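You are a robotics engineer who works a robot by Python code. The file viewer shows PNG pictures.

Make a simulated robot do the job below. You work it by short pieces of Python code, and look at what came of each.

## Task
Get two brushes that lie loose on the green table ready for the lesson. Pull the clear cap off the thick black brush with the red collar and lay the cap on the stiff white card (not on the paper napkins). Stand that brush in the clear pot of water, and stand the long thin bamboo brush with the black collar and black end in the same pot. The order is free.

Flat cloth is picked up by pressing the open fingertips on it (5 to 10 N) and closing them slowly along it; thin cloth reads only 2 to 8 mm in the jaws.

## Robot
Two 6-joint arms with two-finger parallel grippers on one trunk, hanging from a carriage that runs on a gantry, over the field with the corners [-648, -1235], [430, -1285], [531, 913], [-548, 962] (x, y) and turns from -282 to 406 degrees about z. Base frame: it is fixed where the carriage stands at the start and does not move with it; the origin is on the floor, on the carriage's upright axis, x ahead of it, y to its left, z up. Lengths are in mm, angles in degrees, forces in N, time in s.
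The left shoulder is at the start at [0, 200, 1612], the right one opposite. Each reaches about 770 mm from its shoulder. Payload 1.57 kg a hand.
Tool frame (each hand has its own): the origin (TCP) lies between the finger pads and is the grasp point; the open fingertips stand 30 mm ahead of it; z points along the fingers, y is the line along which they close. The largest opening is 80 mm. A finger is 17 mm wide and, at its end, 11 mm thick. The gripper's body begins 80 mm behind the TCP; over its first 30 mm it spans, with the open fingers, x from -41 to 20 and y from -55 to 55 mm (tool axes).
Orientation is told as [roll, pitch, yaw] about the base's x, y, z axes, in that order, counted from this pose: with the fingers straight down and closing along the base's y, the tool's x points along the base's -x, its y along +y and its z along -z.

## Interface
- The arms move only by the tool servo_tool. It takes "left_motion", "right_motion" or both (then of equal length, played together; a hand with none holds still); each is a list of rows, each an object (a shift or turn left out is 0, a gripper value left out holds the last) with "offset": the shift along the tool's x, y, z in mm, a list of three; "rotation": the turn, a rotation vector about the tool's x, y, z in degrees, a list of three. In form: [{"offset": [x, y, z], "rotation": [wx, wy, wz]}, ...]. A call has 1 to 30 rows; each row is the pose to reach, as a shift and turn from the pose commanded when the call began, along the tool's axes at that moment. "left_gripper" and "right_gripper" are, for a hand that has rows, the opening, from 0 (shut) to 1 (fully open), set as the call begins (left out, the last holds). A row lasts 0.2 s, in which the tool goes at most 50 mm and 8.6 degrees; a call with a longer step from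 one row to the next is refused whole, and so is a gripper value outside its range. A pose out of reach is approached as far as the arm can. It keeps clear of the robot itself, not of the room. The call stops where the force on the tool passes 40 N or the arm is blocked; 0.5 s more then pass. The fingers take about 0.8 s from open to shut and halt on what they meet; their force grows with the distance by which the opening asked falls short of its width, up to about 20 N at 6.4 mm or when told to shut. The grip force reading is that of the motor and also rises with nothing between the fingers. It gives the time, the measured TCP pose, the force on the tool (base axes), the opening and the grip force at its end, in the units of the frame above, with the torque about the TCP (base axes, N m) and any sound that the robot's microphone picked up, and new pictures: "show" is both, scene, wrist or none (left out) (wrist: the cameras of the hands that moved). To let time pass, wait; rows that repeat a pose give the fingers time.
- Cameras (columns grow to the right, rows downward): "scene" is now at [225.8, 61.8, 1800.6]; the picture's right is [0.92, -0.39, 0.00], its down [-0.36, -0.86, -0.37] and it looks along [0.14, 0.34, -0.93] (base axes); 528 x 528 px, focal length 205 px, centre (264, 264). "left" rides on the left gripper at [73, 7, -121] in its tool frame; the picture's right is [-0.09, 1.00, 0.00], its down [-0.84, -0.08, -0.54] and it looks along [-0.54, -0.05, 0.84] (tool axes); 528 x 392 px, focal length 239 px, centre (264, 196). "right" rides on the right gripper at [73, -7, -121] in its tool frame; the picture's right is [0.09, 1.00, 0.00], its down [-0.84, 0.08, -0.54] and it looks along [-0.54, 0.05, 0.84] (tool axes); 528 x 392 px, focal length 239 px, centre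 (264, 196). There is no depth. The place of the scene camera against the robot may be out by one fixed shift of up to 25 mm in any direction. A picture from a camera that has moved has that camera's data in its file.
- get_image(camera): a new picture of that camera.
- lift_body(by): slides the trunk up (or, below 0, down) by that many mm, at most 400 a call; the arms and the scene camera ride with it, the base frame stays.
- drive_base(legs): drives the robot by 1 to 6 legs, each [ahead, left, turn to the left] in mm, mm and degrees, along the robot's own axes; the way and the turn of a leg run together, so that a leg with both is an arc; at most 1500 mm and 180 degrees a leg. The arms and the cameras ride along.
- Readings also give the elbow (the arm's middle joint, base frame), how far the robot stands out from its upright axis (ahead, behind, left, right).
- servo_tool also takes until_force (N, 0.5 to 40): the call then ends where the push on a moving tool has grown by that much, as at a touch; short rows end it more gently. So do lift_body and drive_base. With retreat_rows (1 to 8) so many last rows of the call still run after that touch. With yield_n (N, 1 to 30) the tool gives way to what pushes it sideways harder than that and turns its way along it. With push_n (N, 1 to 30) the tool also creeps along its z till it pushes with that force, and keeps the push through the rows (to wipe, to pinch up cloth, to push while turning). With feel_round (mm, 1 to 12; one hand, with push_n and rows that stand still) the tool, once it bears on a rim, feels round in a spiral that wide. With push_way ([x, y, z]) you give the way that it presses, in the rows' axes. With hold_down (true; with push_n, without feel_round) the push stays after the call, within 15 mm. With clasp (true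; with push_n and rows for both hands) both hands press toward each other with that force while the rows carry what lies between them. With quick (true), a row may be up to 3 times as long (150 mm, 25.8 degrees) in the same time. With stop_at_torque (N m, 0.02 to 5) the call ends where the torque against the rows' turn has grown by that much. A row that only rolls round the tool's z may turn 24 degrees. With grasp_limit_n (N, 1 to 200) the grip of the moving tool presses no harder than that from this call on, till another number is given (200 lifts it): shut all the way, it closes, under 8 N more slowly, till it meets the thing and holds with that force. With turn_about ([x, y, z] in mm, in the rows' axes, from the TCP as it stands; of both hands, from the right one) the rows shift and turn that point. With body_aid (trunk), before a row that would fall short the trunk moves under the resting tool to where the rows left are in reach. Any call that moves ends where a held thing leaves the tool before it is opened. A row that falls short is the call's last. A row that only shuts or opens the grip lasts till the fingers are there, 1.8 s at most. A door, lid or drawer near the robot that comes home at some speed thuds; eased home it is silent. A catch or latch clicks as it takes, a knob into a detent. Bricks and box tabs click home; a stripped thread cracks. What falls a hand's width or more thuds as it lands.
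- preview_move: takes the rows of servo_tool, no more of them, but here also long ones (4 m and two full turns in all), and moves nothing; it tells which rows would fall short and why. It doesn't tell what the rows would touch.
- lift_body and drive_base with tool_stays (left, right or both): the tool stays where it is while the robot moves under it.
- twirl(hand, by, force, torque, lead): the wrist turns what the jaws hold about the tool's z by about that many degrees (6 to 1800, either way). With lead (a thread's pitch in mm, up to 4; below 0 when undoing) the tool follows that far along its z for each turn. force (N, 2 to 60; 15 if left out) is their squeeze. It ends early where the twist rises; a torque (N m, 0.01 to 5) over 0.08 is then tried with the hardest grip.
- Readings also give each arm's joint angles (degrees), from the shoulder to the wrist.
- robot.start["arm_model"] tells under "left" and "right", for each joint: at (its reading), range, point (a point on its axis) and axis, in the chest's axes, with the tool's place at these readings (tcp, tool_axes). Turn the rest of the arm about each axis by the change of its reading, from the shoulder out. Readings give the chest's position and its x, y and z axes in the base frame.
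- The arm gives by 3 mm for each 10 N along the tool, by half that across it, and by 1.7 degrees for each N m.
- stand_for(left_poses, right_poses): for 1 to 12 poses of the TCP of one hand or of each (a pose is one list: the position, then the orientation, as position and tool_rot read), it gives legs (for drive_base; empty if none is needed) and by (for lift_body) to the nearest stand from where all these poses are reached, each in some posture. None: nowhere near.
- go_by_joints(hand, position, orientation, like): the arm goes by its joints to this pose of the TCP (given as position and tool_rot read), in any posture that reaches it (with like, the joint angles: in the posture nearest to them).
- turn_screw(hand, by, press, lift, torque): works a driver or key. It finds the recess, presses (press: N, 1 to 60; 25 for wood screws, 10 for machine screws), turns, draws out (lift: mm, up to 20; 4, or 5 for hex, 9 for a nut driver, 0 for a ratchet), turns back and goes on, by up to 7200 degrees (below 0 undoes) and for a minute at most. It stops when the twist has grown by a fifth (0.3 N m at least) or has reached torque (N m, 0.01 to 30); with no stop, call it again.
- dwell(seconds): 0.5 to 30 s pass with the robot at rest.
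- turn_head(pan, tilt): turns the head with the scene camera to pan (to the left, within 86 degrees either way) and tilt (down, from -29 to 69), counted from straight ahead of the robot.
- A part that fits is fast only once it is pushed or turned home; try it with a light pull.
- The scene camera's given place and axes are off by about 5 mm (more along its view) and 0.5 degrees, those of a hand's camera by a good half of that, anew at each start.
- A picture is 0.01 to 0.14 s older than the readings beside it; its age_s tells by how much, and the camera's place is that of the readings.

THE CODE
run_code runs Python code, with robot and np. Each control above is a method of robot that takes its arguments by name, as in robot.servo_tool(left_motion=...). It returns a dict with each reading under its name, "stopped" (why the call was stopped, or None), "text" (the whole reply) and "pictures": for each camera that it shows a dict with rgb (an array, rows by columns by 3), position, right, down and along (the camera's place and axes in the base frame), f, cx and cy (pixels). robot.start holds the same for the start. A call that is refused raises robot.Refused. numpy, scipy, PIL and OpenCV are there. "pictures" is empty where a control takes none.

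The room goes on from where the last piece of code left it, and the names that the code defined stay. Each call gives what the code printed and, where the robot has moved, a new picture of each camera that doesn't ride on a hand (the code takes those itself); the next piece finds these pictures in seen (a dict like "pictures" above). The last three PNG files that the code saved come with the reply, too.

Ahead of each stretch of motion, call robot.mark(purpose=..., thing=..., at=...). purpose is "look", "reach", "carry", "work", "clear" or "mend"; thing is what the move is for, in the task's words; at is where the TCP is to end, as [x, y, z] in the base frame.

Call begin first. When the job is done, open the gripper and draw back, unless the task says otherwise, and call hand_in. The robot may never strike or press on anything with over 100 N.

Request:
begin()

```text
The code runs in /workdir/runs/start0.
time: 0.0
left_position: [287.4, 356.1, 955.2]
left_tool_rot: [0.0, 0.0, -0.1]
left_contact_force: [0.0, 0.9, 0.4]
left_moment: [0.01, 0.03, -0.03]
left_finger_gap: 80.0
left_finger_force: 0.1
left_joint angles: [28.5, 28.8, 0.0, 19.2, 0.0, -47.9, -28.5]
left_elbow: [153.9, 283.1, 1362.0]
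right_position: [271.7, 47.2, 988.9]
right_tool_rot: [-0.1, 0.0, 0.0]
right_contact_force: [0.2, 0.8, -0.6]
right_moment: [-0.01, 0.0, -0.03]
right_finger_gap: 79.8
right_finger_force: 0.0
right_joint angles: [-42.3, 33.0, 0.0, 22.0, 0.0, -55.0, 42.3]
right_elbow: [140.5, -72.0, 1373.3]
trunk travel left (down, up): [-611.0, 25.0]
robot x, y, heading: [-0.0, 1.4, 0.2]
stands out: [339.0, 94.0, 411.0, 289.0]
chest position: [0.3, -0.2, 1611.6]
chest axes: [[1.0, 0.0, 0.0], [0.0, 1.0, 0.0], [0.0, 0.0, 1.0]]
head pan, tilt: [67.3, 68.4]
at 0 s; pictures: scene
```

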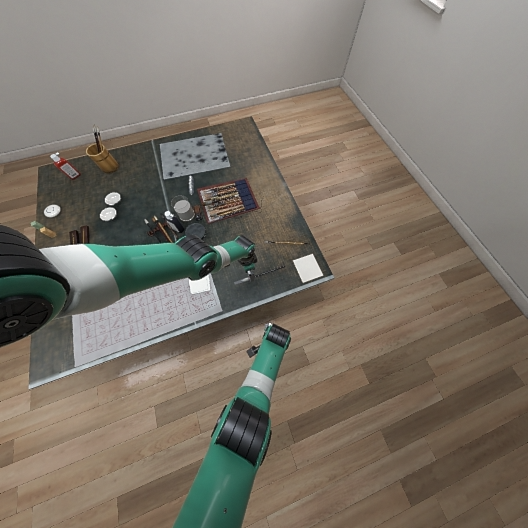

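```python
import numpy as np, json
from PIL import Image
s=robot.start
for k,v in s.items():
    if k not in('pictures','text'): print(k, v)
for k,p in s['pictures'].items():
    print(k,{a:b for a,b in p.items() if a!='rgb'})
def save(rgb,name,scale=1,box=None):
    im=Image.fromarray(np.asarray(rgb).astype(np.uint8))
    if box: im=im.crop(box)
    if scale!=1: im=im.resize((int(im.width*scale),int(im.height*scale)),Image.LANCZOS)
    im.save(name)
L=robot.get_image(camera='left'); R=robot.get_image(camera='right')
print(L.keys())
pl=L['pictures']['left']; pr=R['pictures']['right']
print({a:b for a,b in pl.items() if a!='rgb'})
save(s['pictures']['scene']['rgb'],'sc.png',4,(20,100,350,400))
save(pl['rgb'],'l.png',2); save(pr['rgb'],'r.png',2)
```

```text
stopped None
time 0.0
left_position [287.4, 356.1, 955.2]
left_tool_rot [0.0, 0.0, -0.1]
left_contact_force [0.0, 0.9, 0.4]
left_moment [0.01, 0.03, -0.03]
left_finger_gap 80.0
left_finger_force 0.1
left_joint angles [28.5, 28.8, 0.0, 19.2, 0.0, -47.9, -28.5]
left_elbow [153.9, 283.1, 1362.0]
right_position [271.7, 47.2, 988.9]
right_tool_rot [-0.1, 0.0, 0.0]
right_contact_force [0.2, 0.8, -0.6]
right_moment [-0.01, 0.0, -0.03]
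right_finger_gap 79.8
right_finger_force 0.0
right_joint angles [-42.3, 33.0, 0.0, 22.0, 0.0, -55.0, 42.3]
right_elbow [140.5, -72.0, 1373.3]
trunk travel left (down, up) [-611.0, 25.0]
robot x, y, heading [-0.0, 1.4, 0.2]
stands out [339.0, 94.0, 411.0, 289.0]
chest position [0.3, -0.2, 1611.6]
chest axes [[1.0, 0.0, 0.0], [0.0, 1.0, 0.0], [0.0, 0.0, 1.0]]
head pan, tilt [67.3, 68.4]
arm_model {'left': {'at': [28.45, 28.79, 0.0, 19.2, 0.0, -47.94, -28.45], 'range': [[-107.0, 107.0], [-66.0, 124.0], [0.0, 0.0], [2.0, 147.0], [-164.0, 164.0], [-55.0, 115.0], [-172.0, 172.0]], 'point': [[0.0, 199.6, 95.2], [0.0, 199.6, 0.0], [38.5, 220.4, -79.6], [154.0, 283.0, -249.4], [183.5, 299.0, -324.5], [287.9, 355.6, -431.5], [288.0, 355.6, -501.5]], 'axis': [[0.0, 0.0, 1.0], [0.4764, -0.8792, 0.0], [0.0, 0.0, 0.0], [0.4764, -0.8792, 0.0], [-0.6533, -0.354, 0.6693], [0.4764, -0.8792, 0.0], [-0.0007, -0.0004, 1.0]], 'slides': [False, False, False, False, False, False, False], 'tcp': [288.1, 355.7, -656.5], 'tool_axes': [[-1.0, 0.0, -0.0007], [0.0, 1.0, 0.0004], [0.0007, 0.0004, -1.0]]}, 'right': {'at': [-42.31, 32.99, 0.0, 22.01, 0.0, -55.0, 42.3], 'range': [[-107.0, 107.0], [-66.0, 124.0], [0.0, 0.0], [2.0, 147.0], [-164.0, 164.0], [-55.0, 115.0], [-172.0, 172.0]], 'point': [[0.0, -199.6, 95.2], [0.0, -199.6, 0.0], [36.6, -166.3, -76.2], [142.7, -69.7, -235.8], [174.1, -41.1, -306.4], [271.0, 47.0, -398.1], [271.0, 47.0, -468.1]], 'axis': [[0.0, 0.0, -1.0], [0.6731, -0.7396, 0.0], [0.0, 0.0, 0.0], [0.6731, -0.7396, 0.0], [0.6058, 0.5514, -0.5735], [0.6731, -0.7395, 0.0], [0.0, 0.0, -1.0]], 'slides': [False, False, False, False, False, False, False], 'tcp': [271.0, 47.0, -623.1], 'tool_axes': [[-1.0, -0.0001, 0.0], [-0.0001, 1.0, 0.0], [0.0, 0.0, -1.0]]}}
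scene {'position': array([ 225.8,   61.8, 1800.6]), 'right': array([ 0.9228, -0.3852,  0.    ]), 'down': array([-0.3581, -0.8579, -0.3684]), 'along': array([ 0.1419,  0.34  , -0.9297]), 'f': 205.4, 'cx': 264.0, 'cy': 264.0, 'age_s': 0.045}
right {'position': array([ 197.9,   40. , 1109.2]), 'right': array([-9.230e-02,  9.957e-01, -8.000e-04]), 'down': array([0.8371, 0.078 , 0.5415]), 'along': array([ 0.5392,  0.0493, -0.8407]), 'f': 239.4, 'cx': 264.0, 'cy': 196.0, 'age_s': 0.037}
left {'position': array([ 215.8,  361.3, 1075.2]), 'right': array([9.250e-02, 9.957e-01, 7.000e-04]), 'down': array([ 0.8359, -0.078 ,  0.5434]), 'along': array([ 0.5411, -0.0498, -0.8395]), 'f': 239.4, 'cx': 264.0, 'cy': 196.0, 'age_s': 0.05}
dict_keys(['stopped', 'text', 'taken', 'pictures'])
{'position': array([ 215.8,  361.3, 1075.2]), 'right': array([9.250e-02, 9.957e-01, 7.000e-04]), 'down': array([ 0.8359, -0.078 ,  0.5434]), 'along': array([ 0.5411, -0.0498, -0.8395]), 'f': 239.4, 'cx': 264.0, 'cy': 196.0, 'age_s': 0.05}
at 0 s; pictures: sc.png, l.png, r.png
```

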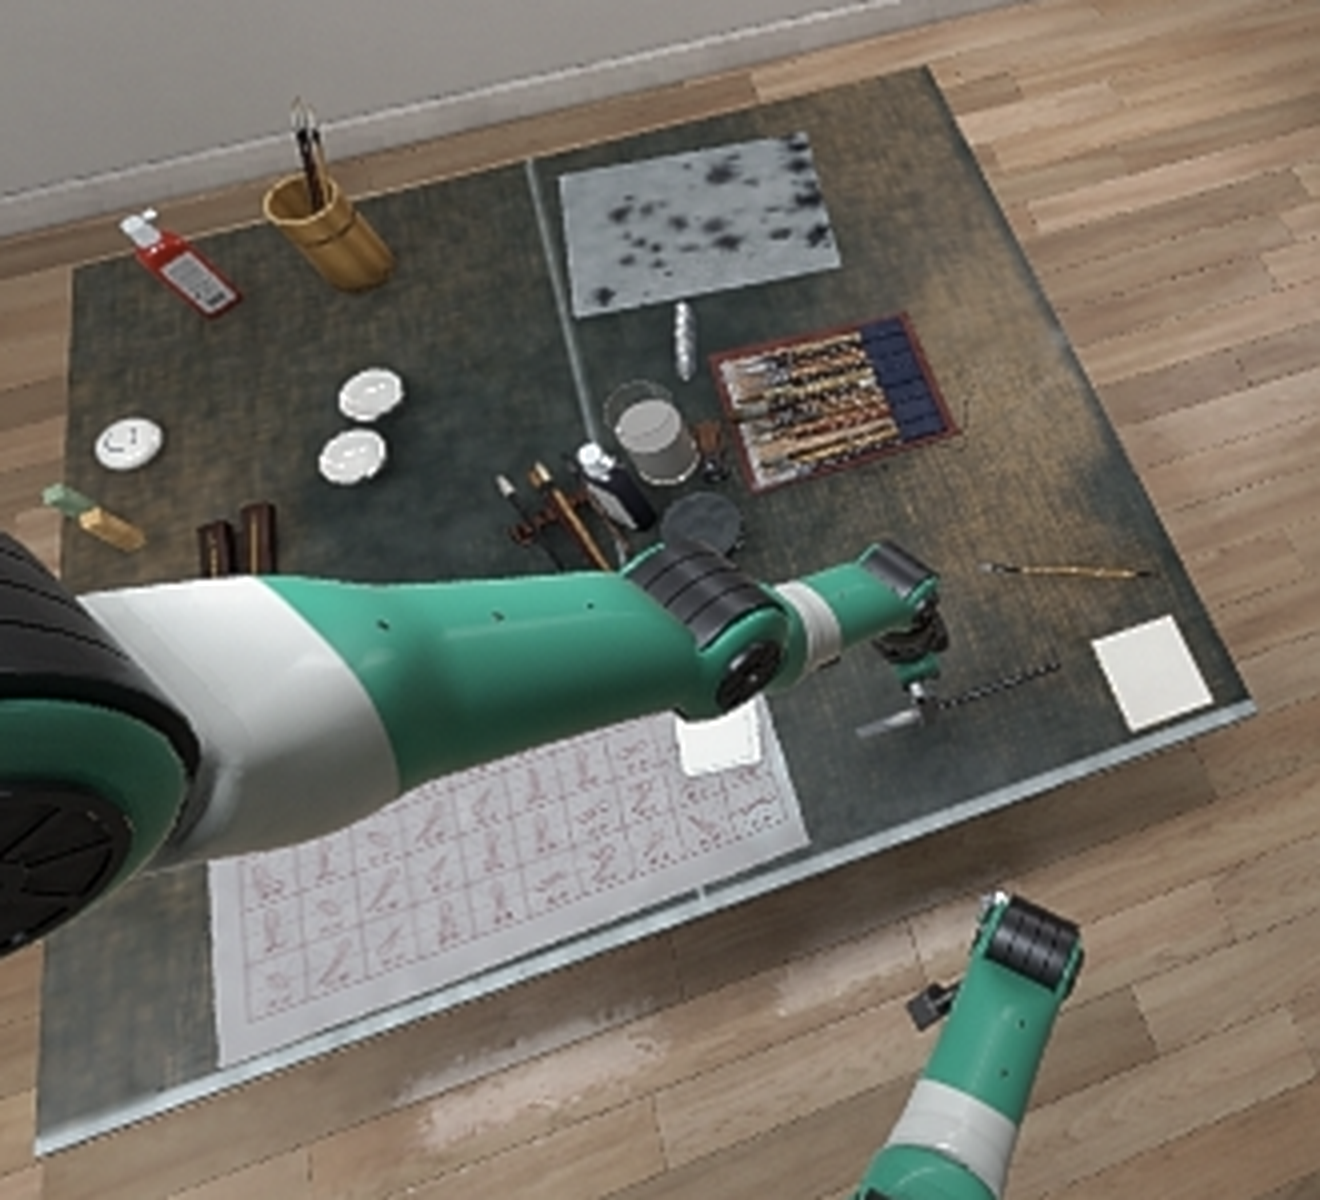

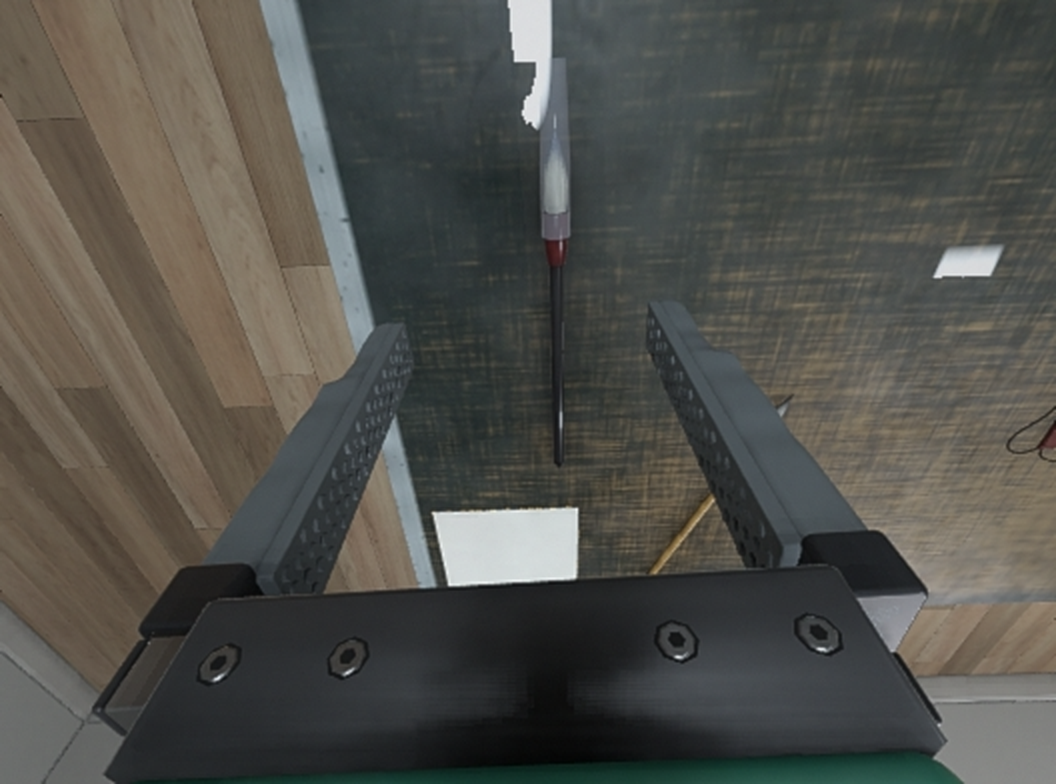

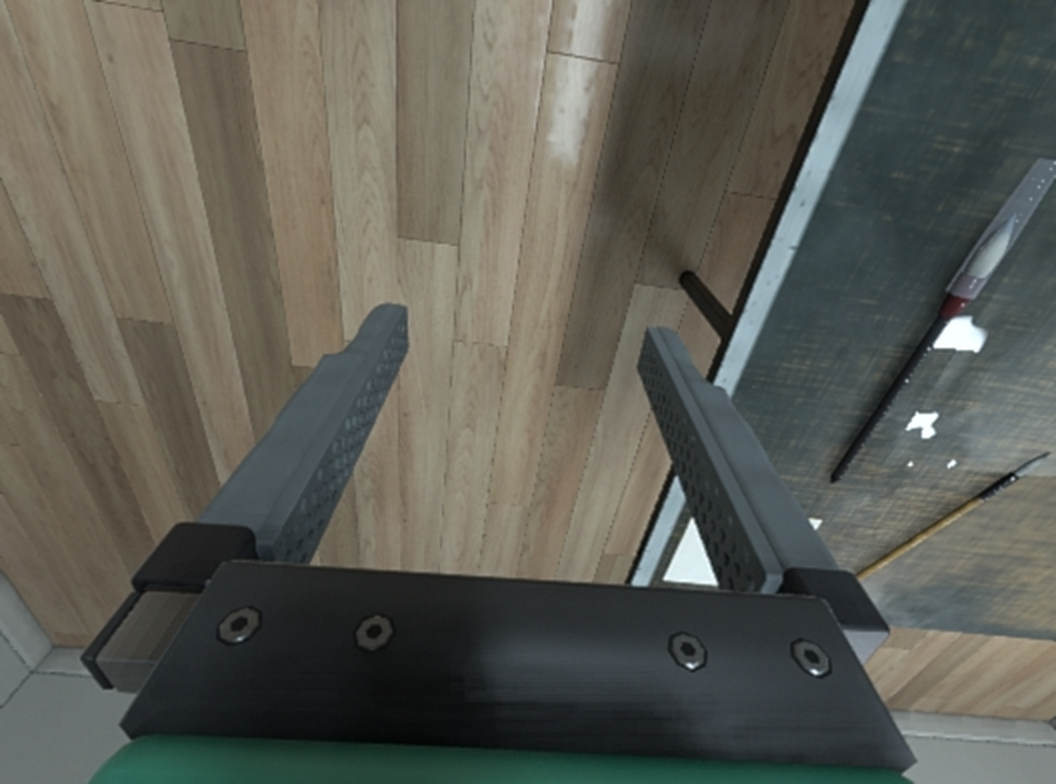

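```python
from PIL import ImageDraw
ps=s['pictures']['scene']
def grid(p,name,box,scale,step=10):
    im=Image.fromarray(np.asarray(p['rgb']).astype(np.uint8)).crop(box)
    im=im.resize((int(im.width*scale),int(im.height*scale)),Image.BICUBIC)
    d=ImageDraw.Draw(im)
    for x in range((box[0]//step+1)*step,box[2],step):
        X=(x-box[0])*scale; d.line([(X,0),(X,8)],fill=(255,255,0)); d.text((X+2,8),str(x),fill=(255,255,0))
    for y in range((box[1]//step+1)*step,box[3],step):
        Y=(y-box[1])*scale; d.line([(0,Y),(8,Y)],fill=(255,255,0)); d.text((10,Y-4),str(y),fill=(255,255,0))
    im.save(name)
grid(ps,'a.png',(220,220,340,300),10)
grid(pl,'b.png',(200,10,420,310),4)
grid(pr,'c.png',(320,60,528,310),5)
```

```text
at 0 s; pictures: a.png, b.png, c.png
```

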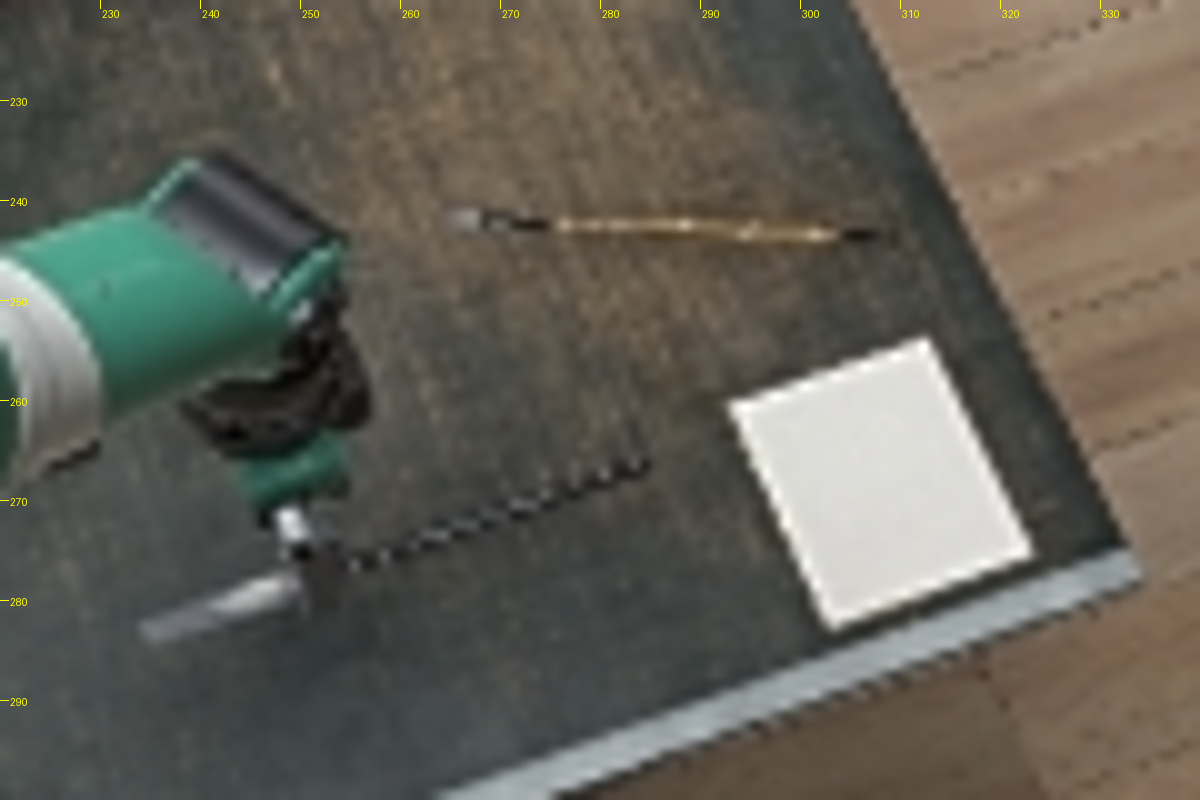

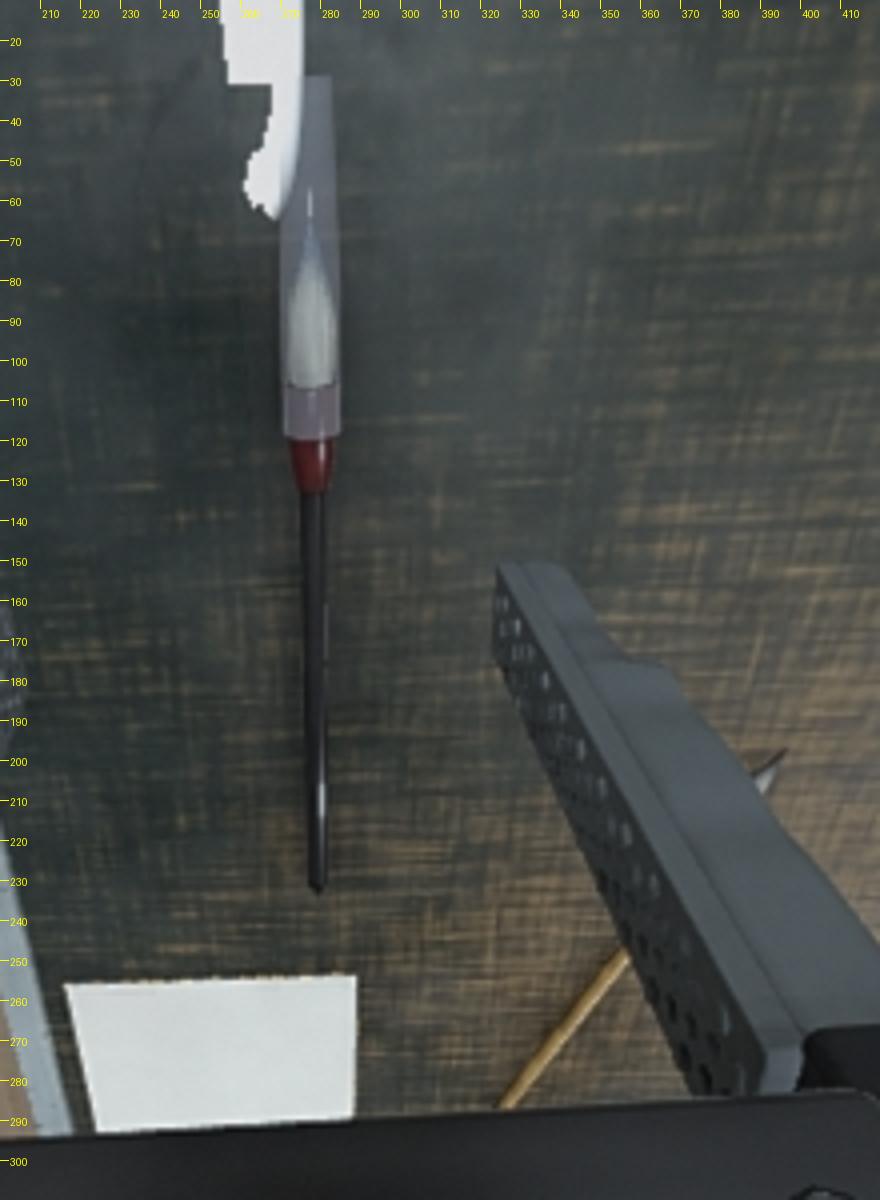

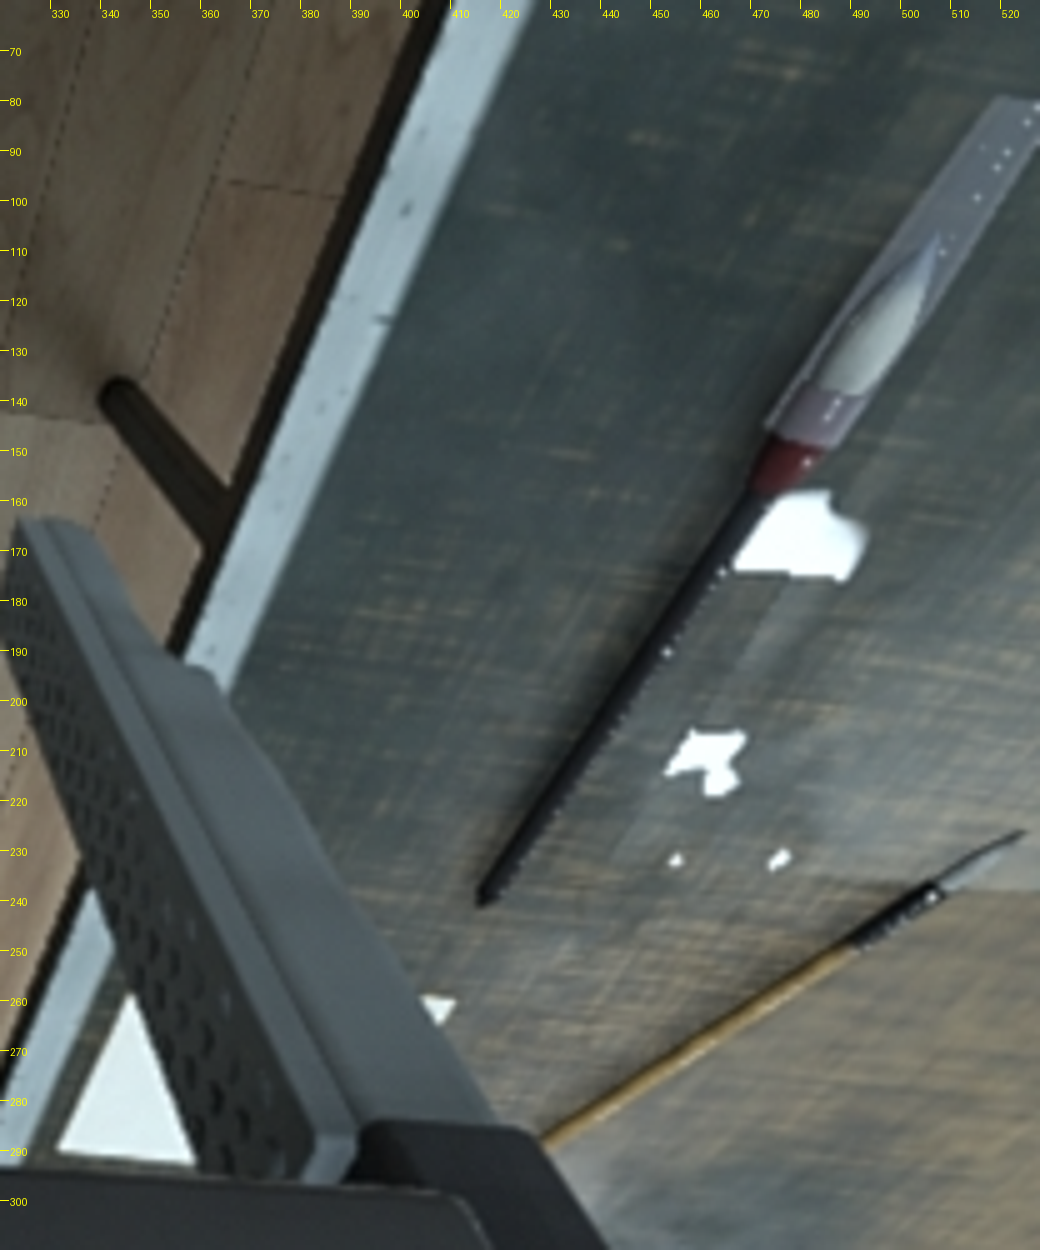

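```python
def ray(p,u,v):
    d=np.array(p['along'])+np.array(p['right'])*(u-p['cx'])/p['f']+np.array(p['down'])*(v-p['cy'])/p['f']
    return np.array(p['position'],float), d/np.linalg.norm(d)
def tri(*obs):
    A=np.zeros((3,3));b=np.zeros(3);rs=[ray(*o) for o in obs]
    for o,d in rs:
        M=np.eye(3)-np.outer(d,d);A+=M;b+=M@o
    X=np.linalg.solve(A,b)
    return X.round(1),[round(float(np.linalg.norm(np.cross(X-o,d))),1) for o,d in rs]
def onz(p,u,v,z):
    o,d=ray(p,u,v); return (o+d*(z-o[2])/d[2]).round(1)
def proj(p,X):
    q=np.array(X,float)-p['position']; z=q@p['along']
    return np.array([p['cx']+p['f']*(q@p['right'])/z,p['cy']+p['f']*(q@p['down'])/z]).round(1)
F={'end':((279.5,233),(416.3,241),(285,266.2)),
'collar':((278.2,132.5),(473.5,158),None),
'capmouth':((278,119),(480,147.8),None),
'captip':((277.3,28.8),(524,80),(234.3,283.2)),
'btip':((397,197),(525,226),(263.8,241.4)),
'card1':((216,255.7),(346.3,258),(292.7,260.2)),
}
F['card1']=((216,255.7),(346.3,258),(303.3,283.3))
F['card2']=((289,253.5),(411.3,259.5),(292.7,260.2))
for k,(a,b,c) in F.items():
    X,e=tri((pl,*a),(pr,*b)); print(k,X,e, None if c is None else (onz(ps,*c,X[2]),tri((pl,*a),(ps,*c))))
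grid(ps,'a.png',(130,160,230,260),11)
```

```text
end [492.4 362.4 767. ] [0.5, 0.5] (array([483.1, 384.4, 767. ]), (array([472.5, 368.6, 794.5]), [7.5, 7.5]))
collar [316.2 370.5 771.7] [0.2, 0.2] None
capmouth [299.6 371.3 771.2] [0.5, 0.5] None
captip [207.3 376.3 769.6] [0.9, 0.9] (array([199.1, 399.2, 769.6]), (array([205. , 372.4, 851.1]), [3.9, 3.9]))
btip [438.2 548.2 764.9] [1.2, 1.2] (array([435.9, 568.2, 764.9]), (array([436.8, 557.6, 766. ]), [9.2, 9.2]))
card1 [547.3 240.8 763.5] [5.5, 5.5] (array([532.1, 261.5, 763.5]), (array([522.6, 253.4, 784.2]), [5.1, 5.1]))
card2 [545.3 376.8 764.8] [0.3, 0.3] (array([537.2, 400.8, 764.8]), (array([526. , 383.8, 788.8]), [9.2, 9.2]))
at 0 s; pictures: a.png
```

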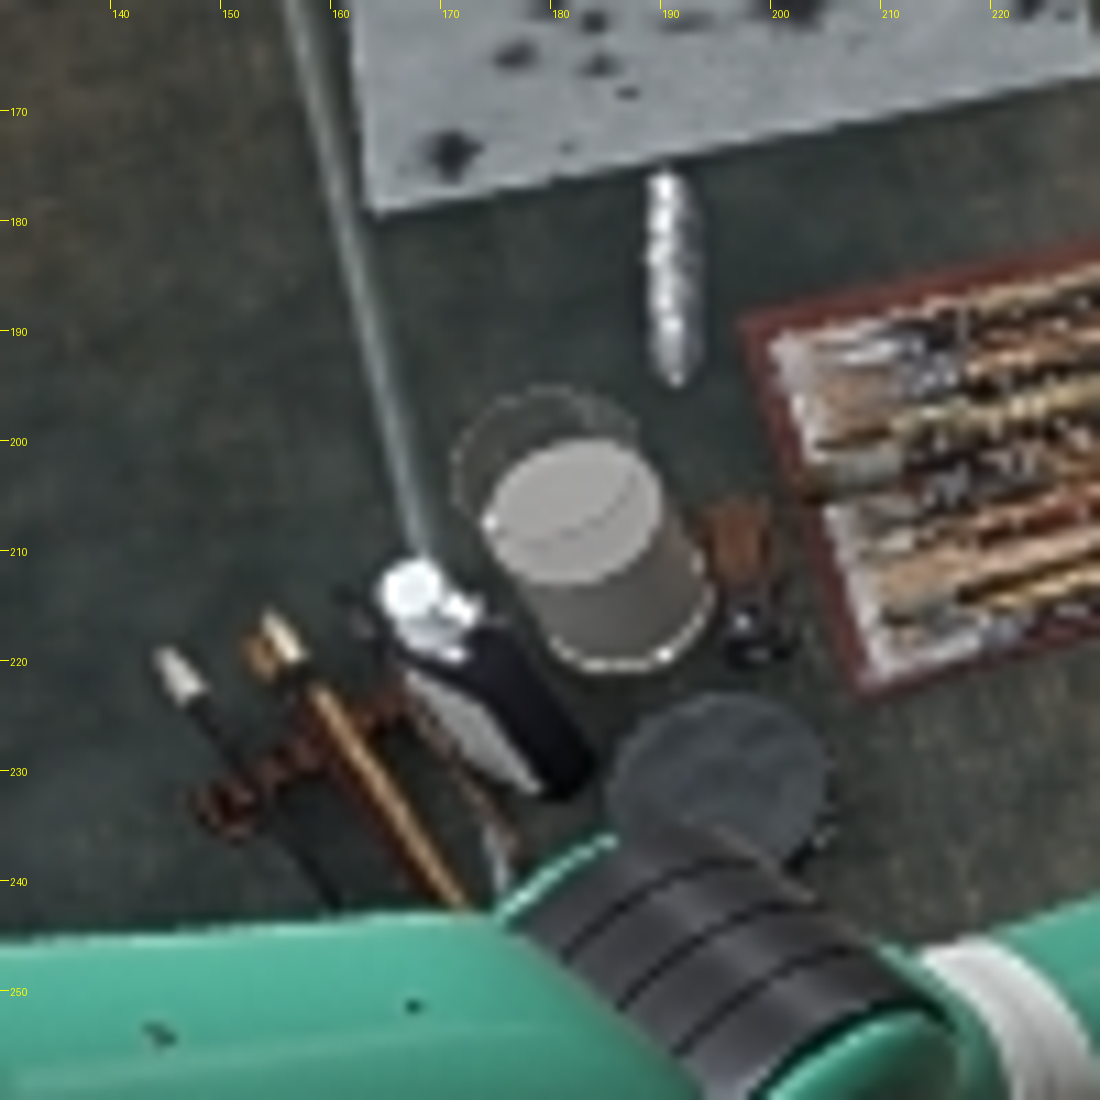

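```python
from scipy.optimize import least_squares
pts=[((492.4,362.4,767),(285,266.2)),((207.3,376.3,769.6),(234.3,283.2)),((438.2,548.2,764.9),(263.8,241.4)),((545.3,376.8,763.5),(292.7,260.2))]
def shifted(p,d):
    q=dict(p); q['position']=np.array(p['position'])+d; return q
def projf(p,X):
    q=np.array(X,float)-p['position']; z=q@p['along']
    return np.stack([p['cx']+p['f']*(q@p['right'])/z,p['cy']+p['f']*(q@p['down'])/z],-1)
r=least_squares(lambda d:np.concatenate([projf(shifted(ps,d),X)-uv for X,uv in pts]+[d/25]),np.zeros(3))
print(r.x,r.fun); dsc=r.x; pc=shifted(ps,dsc)
for n,uv in dict(c1=(303.3,283.3),c2=(292.7,260.2),c3=(312.8,253.6),c4=(323.3,275.2),bend=(308,243.5),bcol=(275.3,242.3),tcorner=(334.3,277.8),ink=(179,229),stone=(195.5,231),nap1=(190,294),nap2=(210,290)).items(): print(n,onz(pc,*uv,763))
print(onz(pl,216,255.7,763),onz(pr,346.3,258,763))
# pot
rim=[(171,203),(172.3,199.5),(175.5,196.3),(180,195),(184.5,196),(187.6,199),(187.6,203),(185,206.8),(180,209.4),(177,209.6),(172,207)]
wat=[(174,207.5),(175,204.8),(178,201.6),(183,199.8),(187,200.7),(189.7,204),(190,206.5),(188,209.8),(184,212.5),(180,213),(176.5,211.7)]
bas=[(180.3,218),(182.5,220.2),(186,220.9),(190,219.8),(193,217.3),(194.7,214),(193.8,211)]
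def res(x):
    cx,cy,r0,zt,zw,r1=x
    out=[]
    for P,z,rr in((rim,zt,r1),(wat,zw,r0+(r1-r0)*(zw-762)/(zt-762)-2),(bas,764,r0)):
        for uv in P:
            o,d=ray(pc,*uv);X=o+d*(z-o[2])/d[2]; out.append(np.hypot(X[0]-cx,X[1]-cy)-rr)
    return np.array(out)
r=least_squares(res,[50,800,45,880,830,45]);print(r.x,np.std(r.fun))
# top-down view
import cv2
def topdown(p,x0,x1,y0,y1,z,sc=1,name='t.png'):
    xs=np.arange(x0,x1,1/sc);ys=np.arange(y1,y0,-1/sc)
    X,Y=np.meshgrid(xs,ys);uv=projf(p,np.stack([X,Y,np.full_like(X,z)],-1))-0.5
    im=cv2.remap(np.asarray(p['rgb']).astype(np.uint8),uv[...,0].astype(np.float32),uv[...,1].astype(np.float32),cv2.INTER_CUBIC)
    im=Image.fromarray(im);d=ImageDraw.Draw(im)
    st=100 if x1-x0>400 else 20
    for x in range((x0//st+1)*st,x1,st): d.line([((x-x0)*sc,0),((x-x0)*sc,10)],fill=(255,255,0));d.text(((x-x0)*sc+2,10),str(x),fill=(255,255,0))
    for y in range((y0//st+1)*st,y1,st): d.line([(0,(y1-y)*sc),(10,(y1-y)*sc)],fill=(255,255,0));d.text((12,(y1-y)*sc-4),str(y),fill=(255,255,0))
    im.save(name)
topdown(pc,-400,800,100,1300,762)
```

```text
[  7.01184887 -21.91890549  -0.57844738] [ 0.39813444 -0.17406984  0.27008     0.04365212 -0.90649597 -0.03311025
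  0.31694308  0.30694295  0.28047395 -0.87675622 -0.0231379 ]
c1 [539.1 239.6 763. ]
c2 [544.6 379.3 763. ]
c3 [664.5 372.2 763. ]
c4 [657.3 238.6 763. ]
bend [668.7 438.4 763. ]
bcol [501.2 516.5 763. ]
tcorner [704.  203.4 763. ]
ink [ 18.7 812.1 763. ]
stone [103.8 762.1 763. ]
nap1 [-23.3 412.6 763. ]
nap2 [ 77.7 393.2 763. ]
[539.9 242.1 763. ] [555.7 243.4 763. ]
[103.24599277 796.32133639  79.08930157 980.94023924 950.2269505
  39.20019502] 10.185927681897423
at 0 s; pictures: t.png
```

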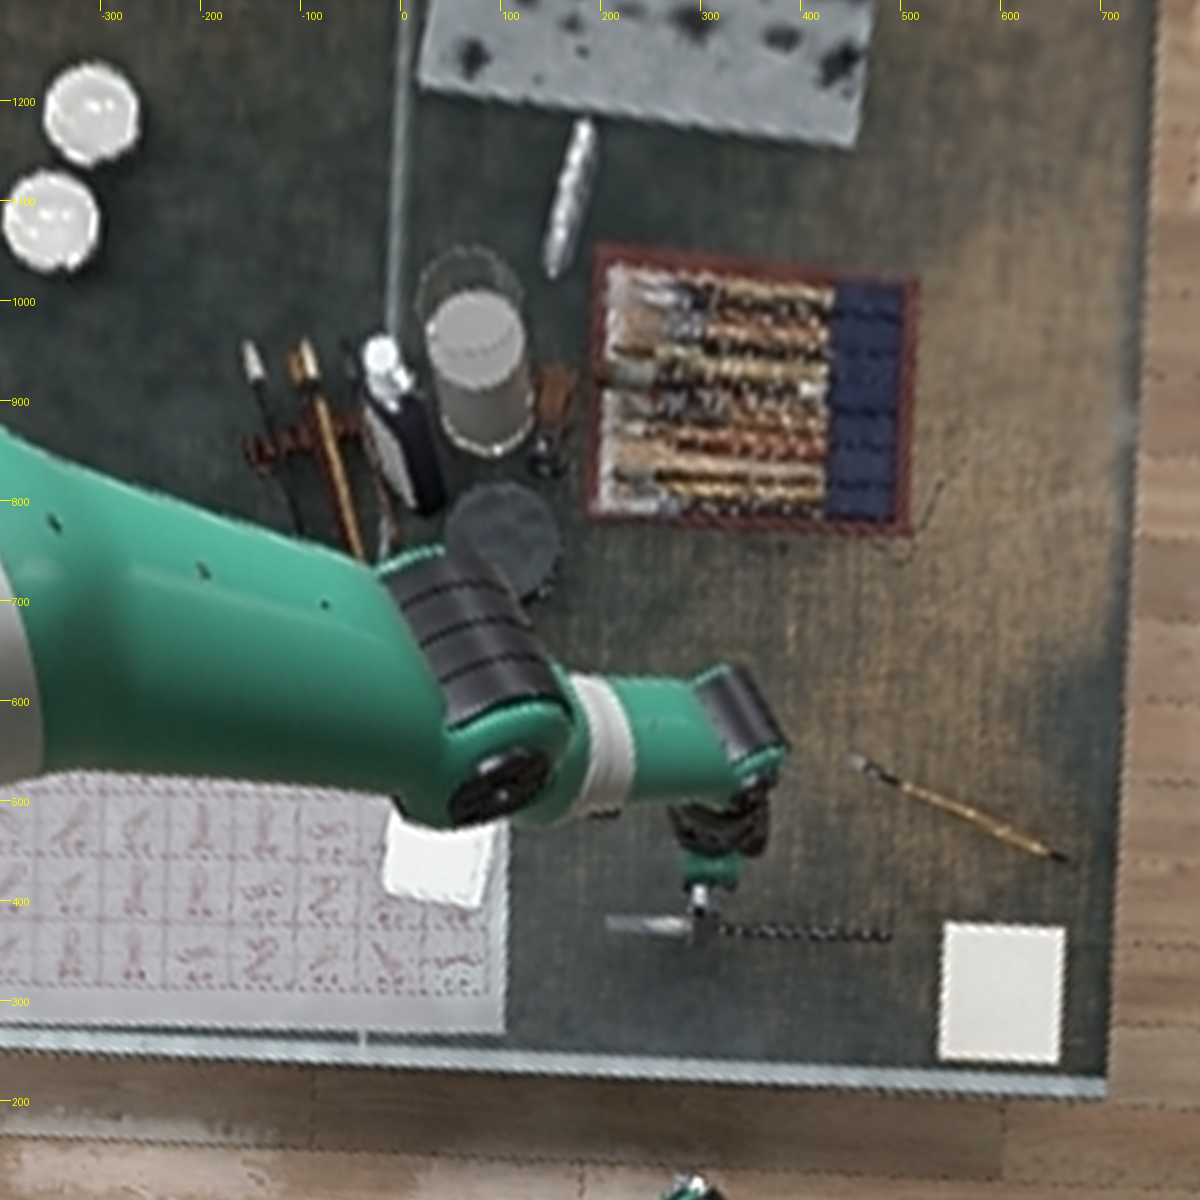

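```python
r=least_squares(res,[85,890,46,881,843,47]);print('pot',r.x.round(1),np.std(r.fun))
from scipy.spatial.transform import Rotation as Rot, Slerp
R0=np.diag([-1.,1,-1])
def rpy2R(a): return Rot.from_euler('xyz',a,degrees=True).as_matrix()@R0
def R2rpy(R): return Rot.from_matrix(R@R0).as_euler('xyz',degrees=True)
def Rz(a): return Rot.from_euler('z',a,degrees=True).as_matrix()
def Ry(a): return Rot.from_euler('y',a,degrees=True).as_matrix()
AM=s['arm_model']; JI=[0,1,3,4,5,6]
def fk(h,q):
    m=AM[h];R=np.eye(3);t=np.zeros(3);P=[]
    for i,qi in zip(JI,q):
        a=np.array(m['axis'][i]);a=a/np.linalg.norm(a);p=np.array(m['point'][i])
        P.append(R@p+t)
        Ri=Rot.from_rotvec(a*np.radians(qi-m['at'][i])).as_matrix()
        t=R@(p-Ri@p)+t;R=R@Ri
    return R@np.array(m['tcp'])+t, R@np.array(m['tool_axes']).T, np.array(P)
def ik(h,p,R,st,q0):
    # st=(x,y,heading,z)
    B=Rz(st[2]);pc_=B.T@(np.array(p,float)-[st[0],st[1],st[3]]);Rc=B.T@R
    rg=np.array(AM[h]['range'])[JI]
    def f(q):
        a,b,_=fk(h,q);return np.r_[a-pc_,300*Rot.from_matrix(b@Rc.T).as_rotvec()]
    r=least_squares(f,np.clip(q0,rg[:,0]+.01,rg[:,1]-.01),bounds=(rg[:,0],rg[:,1]),xtol=1e-5,ftol=1e-6)
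    return r.x.round(1),round(float(np.linalg.norm(r.fun)),1)
def down(yaw,tilt=0): return Rz(yaw)@Ry(-tilt)@R0   # tilt>0: fingers lean toward the yaw direction
print(down(0,30)[:,2])
qs=[0,10,35,0,-45,0]
for st in [(260,370,0,1495),(250,390,-20,1495),(220,440,-40,1495),(225,460,-45,1495),(260,490,-60,1495)]:
    print(st)
    for n,h,p in [('handle','left',(445,364.5,793)),('pulled','left',(495,362,810)),('cap','right',(243,374,793)),('pulled','right',(208,376,810))]:
        print('  ',n,ik(h,p,down(-2.7),st,qs))
print(robot.stand_for(left_poses=[[445,364,793,0,0,-3],[495,362,810,0,0,-3]],right_poses=[[243,374,793,0,0,-3],[208,376,810,0,0,-3]])['text'])
```

```text
pot [ 86.9 891.9  45.  878.3 841.2  47.3] 1.1441270769799339
[ 0.5        0.        -0.8660254]
(260, 370, 0, 1495)
   handle (array([-47.9,  23.6,  14.4,   0. , -37.4,  45.2]), 8.5)
   pulled (array([-41.5,  27.7,  14.4,   0. , -41.1,  38.8]), 13.4)
   cap (array([-94.8,   2.1,  48.4,  -0. , -50.5,  97.5]), 0.0)
   pulled (array([-104.2,    0.7,   54.6,   -0. ,  -55. ,  106.9]), 4.2)
(250, 390, -20, 1495)
   handle (array([-39.2,  14.6,  29.4,   0. , -44. ,  56.5]), 0.0)
   pulled (array([-30.6,  18.6,  28.9,   0. , -47.5,  47.9]), 0.0)
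   cap (array([-90.4,  -2.7,  54.1,  -0. , -51.4,  73.1]), 0.0)
   pulled (array([-101.4,   -6.7,   62.3,   -0. ,  -55. ,   84.1]), 6.0)
(220, 440, -40, 1495)
   handle (array([-27. ,  14.7,  29.3,   0. , -43.9,  64.3]), 0.0)
   pulled (array([-17.6,  16.4,  32.9,   0. , -49.2,  54.9]), 0.0)
   cap (array([-69.9,  -4.2,  55.7,  -0. , -51.5,  32.6]), 0.0)
   pulled (array([-77.4, -12.1,  67.7,  -0. , -55. ,  40.1]), 4.7)
(225, 460, -45, 1495)
   handle (array([-26.6,  15.3,  28.2,   0. , -43.4,  68.9]), 0.0)
   pulled (array([-16.7,  15.6,  34.1,   0. , -49.8,  59. ]), 0.0)
   cap (array([-64.1,  -5.4,  57. ,  -0. , -51.6,  21.8]), 0.0)
   pulled (array([-69.7, -13.9,  69.3,  -0. , -55. ,  27.4]), 3.8)
(260, 490, -60, 1495)
   handle (array([-26.9,   7.3,  41.1,   0. , -48.5,  84.2]), 0.0)
   pulled (array([-14.7,   5.6,  49.4,   0. , -55. ,  72. ]), 0.3)
   cap (array([-54.1,  -7.6,  59.1,  -0. , -51.6,  -3.2]), 0.0)
   pulled (array([-53.3, -16.4,  71.7,  -0. , -55. ,  -4. ]), 2.0)
legs: None
by: None
at 0 s; pictures: scene
```

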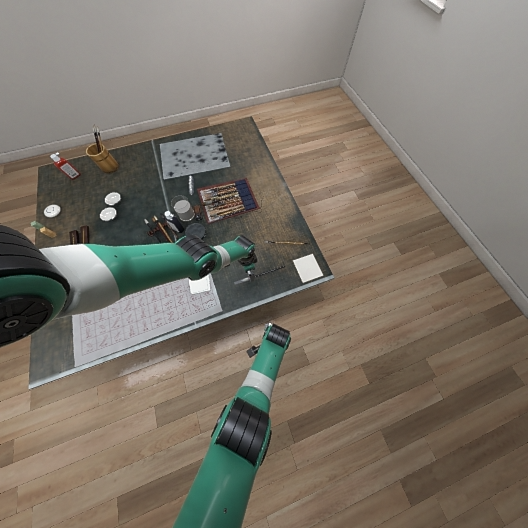

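```python
def sf(**k):
    try: print(k, '->', robot.stand_for(**k)['text'].replace('\n',' '))
    except Exception as e: print(k,e)
sf(left_poses=[[445,364,793,0,0,-3]])
sf(right_poses=[[243,374,793,0,0,-3]])
sf(left_poses=[[445,364,793,0,0,-3]],right_poses=[[243,374,793,0,0,-3]])
sf(right_poses=[[445,364,793,0,0,177]],left_poses=[[243,374,793,0,0,-3]])
sf(left_poses=[[445,364,793,0,0,-3],[495,362,810,0,0,-3]])
def rel(p0,R0_,p,R):
    return {'offset':(R0_.T@(np.array(p,float)-p0)).round(2).tolist(),'rotation':Rot.from_matrix(R0_.T@R).as_rotvec(degrees=True).round(3).tolist()}
def pose(r,h): return np.array(r[h+'_position'],float),rpy2R(r[h+'_tool_rot'])
# the stand-1 arm pose, as seen from the start stand
st=(220,440,-40)
for z in (915,930,960):
    Lp=Rz(-st[2])@(np.array([445,364.5,z])-[st[0],st[1],0]);Rp=Rz(-st[2])@(np.array([243,374,z])-[st[0],st[1],0])
    print(Lp,Rp)
    o=robot.preview_move(left_motion=[rel(*pose(s,'left'),Lp,down(-2.7-st[2]))],right_motion=[rel(*pose(s,'right'),Rp,down(-2.7-st[2]))])
    print(o['text'])
print(o.keys())
```

```text
{'left_poses': [[445, 364, 793, 0, 0, -3]]} -> legs: [[225.0, 75.0, 0.0], [0.0, 0.0, -30.0]] by: -200.0
{'right_poses': [[243, 374, 793, 0, 0, -3]]} -> legs: [[225.0, 450.0, 0.0]] by: -200.0
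{'left_poses': [[445, 364, 793, 0, 0, -3]], 'right_poses': [[243, 374, 793, 0, 0, -3]]} -> legs: None by: None
{'right_poses': [[445, 364, 793, 0, 0, 177]], 'left_poses': [[243, 374, 793, 0, 0, -3]]} -> legs: None by: None
{'left_poses': [[445, 364, 793, 0, 0, -3], [495, 362, 810, 0, 0, -3]]} -> legs: [[450.0, 0.0, 0.0]] by: -200.0
[220.89046423  86.79085672 915.        ] [ 60.04300443 -35.77481822 915.        ]
left hand would fall short: row 1 (row 1: joint 5 at its end (1 is at the shoulder); short by 234.0 mm and 31.0 degrees; no clear posture reaches the last pose from here; with body_aid the robot looks for a place from which the rows are in reach)
right hand would fall short: row 1 (row 1: joint 5 at its end (1 is at the shoulder); short by 234.0 mm and 36.0 degrees; another posture of the arm reaches the last pose; with body_aid the robot looks for a place from which the rows are in reach)
[220.89046423  86.79085672 930.        ] [ 60.04300443 -35.77481822 930.        ]
left hand would fall short: row 1 (row 1: joint 5 at its end (1 is at the shoulder); short by 244.0 mm and 33.0 degrees; no clear posture reaches the last pose from here; it does with the tool turned by [-2.0, -15.0, 0.0] degrees about the base axes; with body_aid the robot looks for a place from which the rows are in reach)
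right hand would fall short: row 1 (row 1: joint 5 at its end (1 is at the shoulder); short by 231.0 mm and 37.0 degrees; no clear posture reaches the last pose from here; it does with the tool turned by [12.0, 9.0, 0.0] degrees about the base axes; with body_aid the robot looks for a place from which the rows are in reach)
[220.89046423  86.79085672 960.        ] [ 60.04300443 -35.77481822 960.        ]
left hand would fall short: row 1 (row 1: joint 5 at its end (1 is at the shoulder); short by 255.0 mm and 34.0 degrees; no clear posture reaches the last pose from here; it does with the tool turned by [-12.0, -9.0, 0.0] degrees about the base axes; with body_aid the robot looks for a place from which the rows are in reach)
right hand would fall short: row 1 (row 1: joint 5 at its end (1 is at the shoulder); short by 227.0 mm and 37.0 degrees; no clear posture reaches the last pose from here; it does with the tool turned by [-12.0, -9.0, 0.0] degrees about the base axes; with body_aid the robot looks for a place from which the rows are in reach)
dict_keys(['stopped', 'text', 'left hand would fall short', 'right hand would fall short', 'pictures'])
at 0 s; pictures: scene
```

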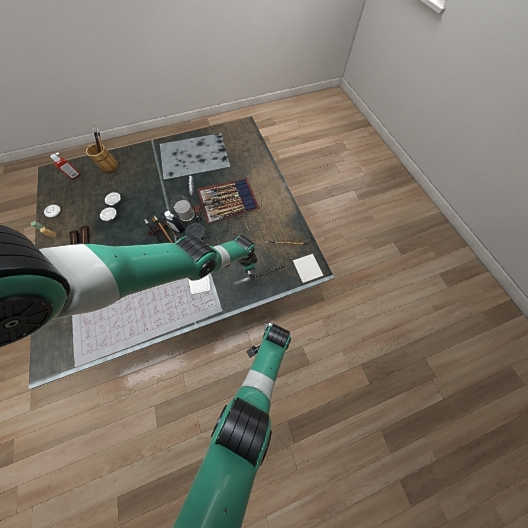

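```python
def stand(r):
    c=r['chest position'];a=np.array(r['robot x, y, heading']);return (a[0],a[1],a[2],c[2])
def wfk(h,q,st):
    p,R,P=fk(h,q);B=Rz(st[2]);o=np.array([st[0],st[1],st[3]]);return B@p+o,B@R
def qof(r,h): return np.array(r[h+'_joint angles'])[JI]
def jrows(r,h,q1,n):
    st=stand(r);q0=qof(r,h);p0,R_=pose(r,h);out=[]
    for t in np.linspace(0,1,n+1)[1:]:
        out.append(rel(p0,R_,*wfk(h,q0+(np.array(q1)-q0)*t,st)))
    return out
st1=(220,440,-40,1495)
qL,_=ik('left',(445,364.5,793),down(-2.7),st1,qs);qR,_=ik('right',(243,374,793),down(-2.7),st1,qs)
print(qL,qR)
print('L',robot.preview_move(left_motion=jrows(s,'left',qL,14))['text'])
print('R',robot.preview_move(right_motion=jrows(s,'right',qR,14))['text'])
print('both',robot.preview_move(left_motion=jrows(s,'left',qL,14),right_motion=jrows(s,'right',qR,14))['text'])
```

```text
[-27.   14.7  29.3   0.  -43.9  64.3] [-69.9  -4.2  55.7  -0.  -51.5  32.6]
L left hand would fall short: row 11, 12, 13, 14 (row 11: the arm would meet the other arm; short by 6.0 mm and 1.0 degrees; no clear posture reaches the last pose from here; with body_aid the robot looks for a place from which the rows are in reach)
R every row is in reach
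both every row is in reach
at 0 s; pictures: scene
```

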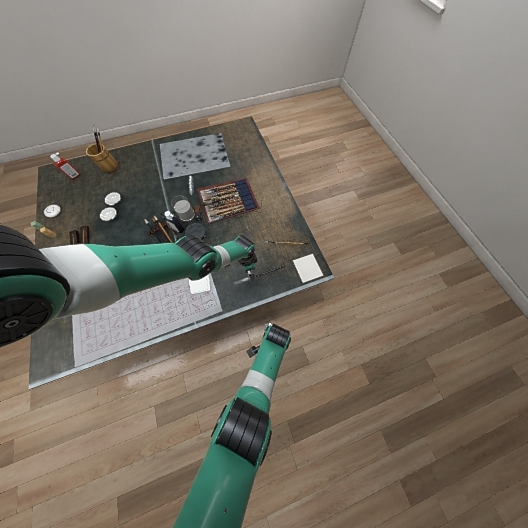

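```python
def tostart(p,R,st):  # pose at stand st -> the same arm pose at the start stand
    B=Rz(s['robot x, y, heading'][2]-st[2]);return B@(np.array(p,float)-[st[0],st[1],st[3]])+[0,1.4,1611.6],B@R
def test(st,Ls,Rs):
    qL,_=ik('left',*Ls[0],st,qs);qR,_=ik('right',*Rs[0],st,qs)
    l=jrows(s,'left',qL,12)+[rel(*pose(s,'left'),*tostart(*x,st)) for x in Ls[1:]]
    r_=jrows(s,'right',qR,12)+[rel(*pose(s,'right'),*tostart(*x,st)) for x in Rs[1:]]
    print(robot.preview_move(left_motion=l,right_motion=r_)['text'])
D=down(-2.7)
test(st1,[((445-10*i,364.5,793),D) for i in range(10)],[((243,374,793),D)]*10)
test(st1,[((445,364.5,793-10*i),D) for i in range(10)],[((243,374,793-10*i),D) for i in range(10)])
test(st1,[((445,364.5,793+10*i),D) for i in range(10)],[((243,374,793+10*i),D) for i in range(10)])
test(st1,[((445+15*i,364.5,808),D) for i in range(10)],[((243,374,808),D) for i in range(10)])
```

```text
every row is in reach
left hand would fall short: row 13, 14, 15, 16, 17, 18, 19, 20, 21 (row 13: the arm is stretched; short by 4.0 mm and 0.0 degrees; no clear posture reaches the last pose from here; with body_aid the robot looks for a place from which the rows are in reach)
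right hand would fall short: row 16, 17, 18, 19, 20, 21 (row 16: the arm is stretched; short by 3.0 mm and 0.0 degrees; the last pose is in reach with the trunk moved by -100.0 mm; with body_aid the robot looks for a place from which the rows are in reach)
left hand would fall short: row 15, 16, 17, 18, 19, 20, 21 (row 15: joint 5 at its end (1 is at the shoulder); short by 11.0 mm and 0.0 degrees; no clear posture reaches the last pose from here; it does with the tool turned by [-15.0, 2.0, 0.0] degrees about the base axes; with body_aid the robot looks for a place from which the rows are in reach)
right hand would fall short: row 14, 15, 16, 17, 18, 19, 20, 21 (row 14: joint 5 at its end (1 is at the shoulder); short by 10.0 mm and 0.0 degrees; no clear posture reaches the last pose from here; it does with the tool turned by [-12.0, -9.0, 0.0] degrees about the base axes; with body_aid the robot looks for a place from which the rows are in reach)
left hand would fall short: row 18, 19, 20, 21 (row 18: the arm is stretched; short by 13.0 mm and 0.0 degrees; no clear posture reaches the last pose from here; with body_aid the robot looks for a place from which the rows are in reach)
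right hand would fall short: row 13, 14, 15, 16, 17, 18, 19, 20, 21 (row 13: joint 5 at its end (1 is at the shoulder); short by 3.0 mm and 0.0 degrees; no clear posture reaches the last pose from here; it does with the tool turned by [12.0, 9.0, 0.0] degrees about the base axes; with body_aid the robot looks for a place from which the rows are in reach)
at 0 s; pictures: scene
```

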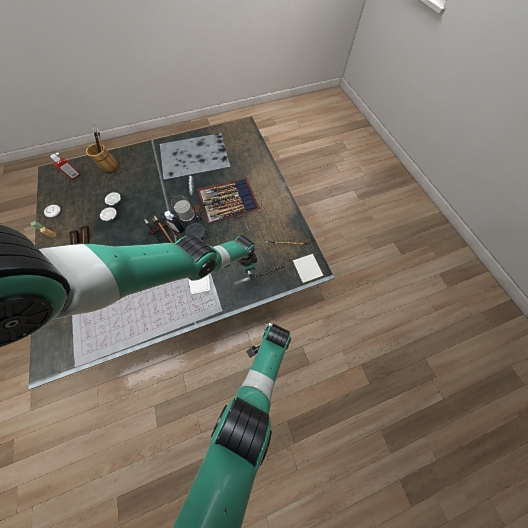

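```python
for st in [(250,430,-40,1505),(260,450,-45,1505),(250,470,-50,1505),(270,470,-50,1505),(270,490,-55,1505)]:
    print(st)
    for n,h,p in [('handle','left',(438,365,793)),('pre','left',(438,365,810)),('pulled','left',(488,362.5,806)),('cap','right',(250,374,793)),('pre','right',(250,374,810)),('pulled','right',(208,376,806))]:
        print('  ',n,*ik(h,p,D,st,qs))
```

```text
(250, 430, -40, 1505)
   handle [-34.7  11.5  30.5   0.  -42.1  72. ] 0.0
   pre [-34.7   5.4  46.4   0.  -51.8  72. ] 0.0
   pulled [-23.5  12.5  34.3   0.  -46.7  60.8] 0.0
   cap [-77.1  -4.7  52.6  -0.  -47.9  39.8] 0.0
   pre [-77.1  -8.1  62.1  -0.  -53.9  39.8] 0.0
   pulled [-88.9 -12.6  64.6  -0.  -52.   51.6] 0.0
(260, 450, -45, 1505)
   handle [-35.7  12.8  28.3   0.  -41.1  78. ] 0.0
   pre [-35.7   6.2  45.3   0.  -51.5  78. ] 0.0
   pulled [-24.2  11.9  35.2   0.  -47.1  66.5] 0.0
   cap [-71.4  -7.4  55.3  -0.  -47.9  29.1] 0.0
   pre [-71.4 -10.7  64.4  -0.  -53.7  29.1] 0.0
   pulled [-82.  -15.9  67.   -0.  -51.2  39.7] 0.0
(250, 470, -50, 1505)
   handle [-31.4  16.5  21.4   0.  -37.9  78.7] 0.0
   pre [-31.4   8.   42.7   0.  -50.7  78.7] 0.0
   pulled [-20.1  14.1  31.5   0.  -45.6  67.4] 0.0
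   cap [-61.9  -5.5  53.5  -0.  -48.   14.6] 0.0
   pre [-61.9  -8.9  62.8  -0.  -53.9  14.6] 0.0
   pulled [-67.2 -15.1  66.5  -0.  -51.4  19.9] 0.0
(270, 470, -50, 1505)
   handle [-36.3  15.1  24.1   0.  -39.2  83.6] 0.0
   pre [-36.3   7.4  43.6   0.  -51.   83.6] 0.0
   pulled [-24.6  11.9  35.1   0.  -47.1  71.9] 0.0
   cap [-63.7  -9.1  57.   -0.  -47.8  16.4] 0.0
   pre [-63.7 -12.4  65.8  -0.  -53.4  16.4] 0.0
   pulled [-70.7 -18.2  68.5  -0.  -50.4  23.4] 0.0
(270, 490, -55, 1505)
   handle [-33.9  19.9  14.4   0.  -34.2  86.2] 0.5
   pre [-33.9   9.   41.3   0.  -50.2  86.2] 0.0
   pulled [-22.3  13.1  33.2   0.  -46.3  74.6] 0.0
   cap [-54.4  -7.9  55.8  -0.  -47.9   2.1] 0.0
   pre [-54.4 -11.2  64.8  -0.  -53.6   2.1] 0.0
   pulled [-55.3 -17.5  68.1  -0.  -50.6   3. ] 0.0
at 0 s; pictures: none, as the robot has not moved
```

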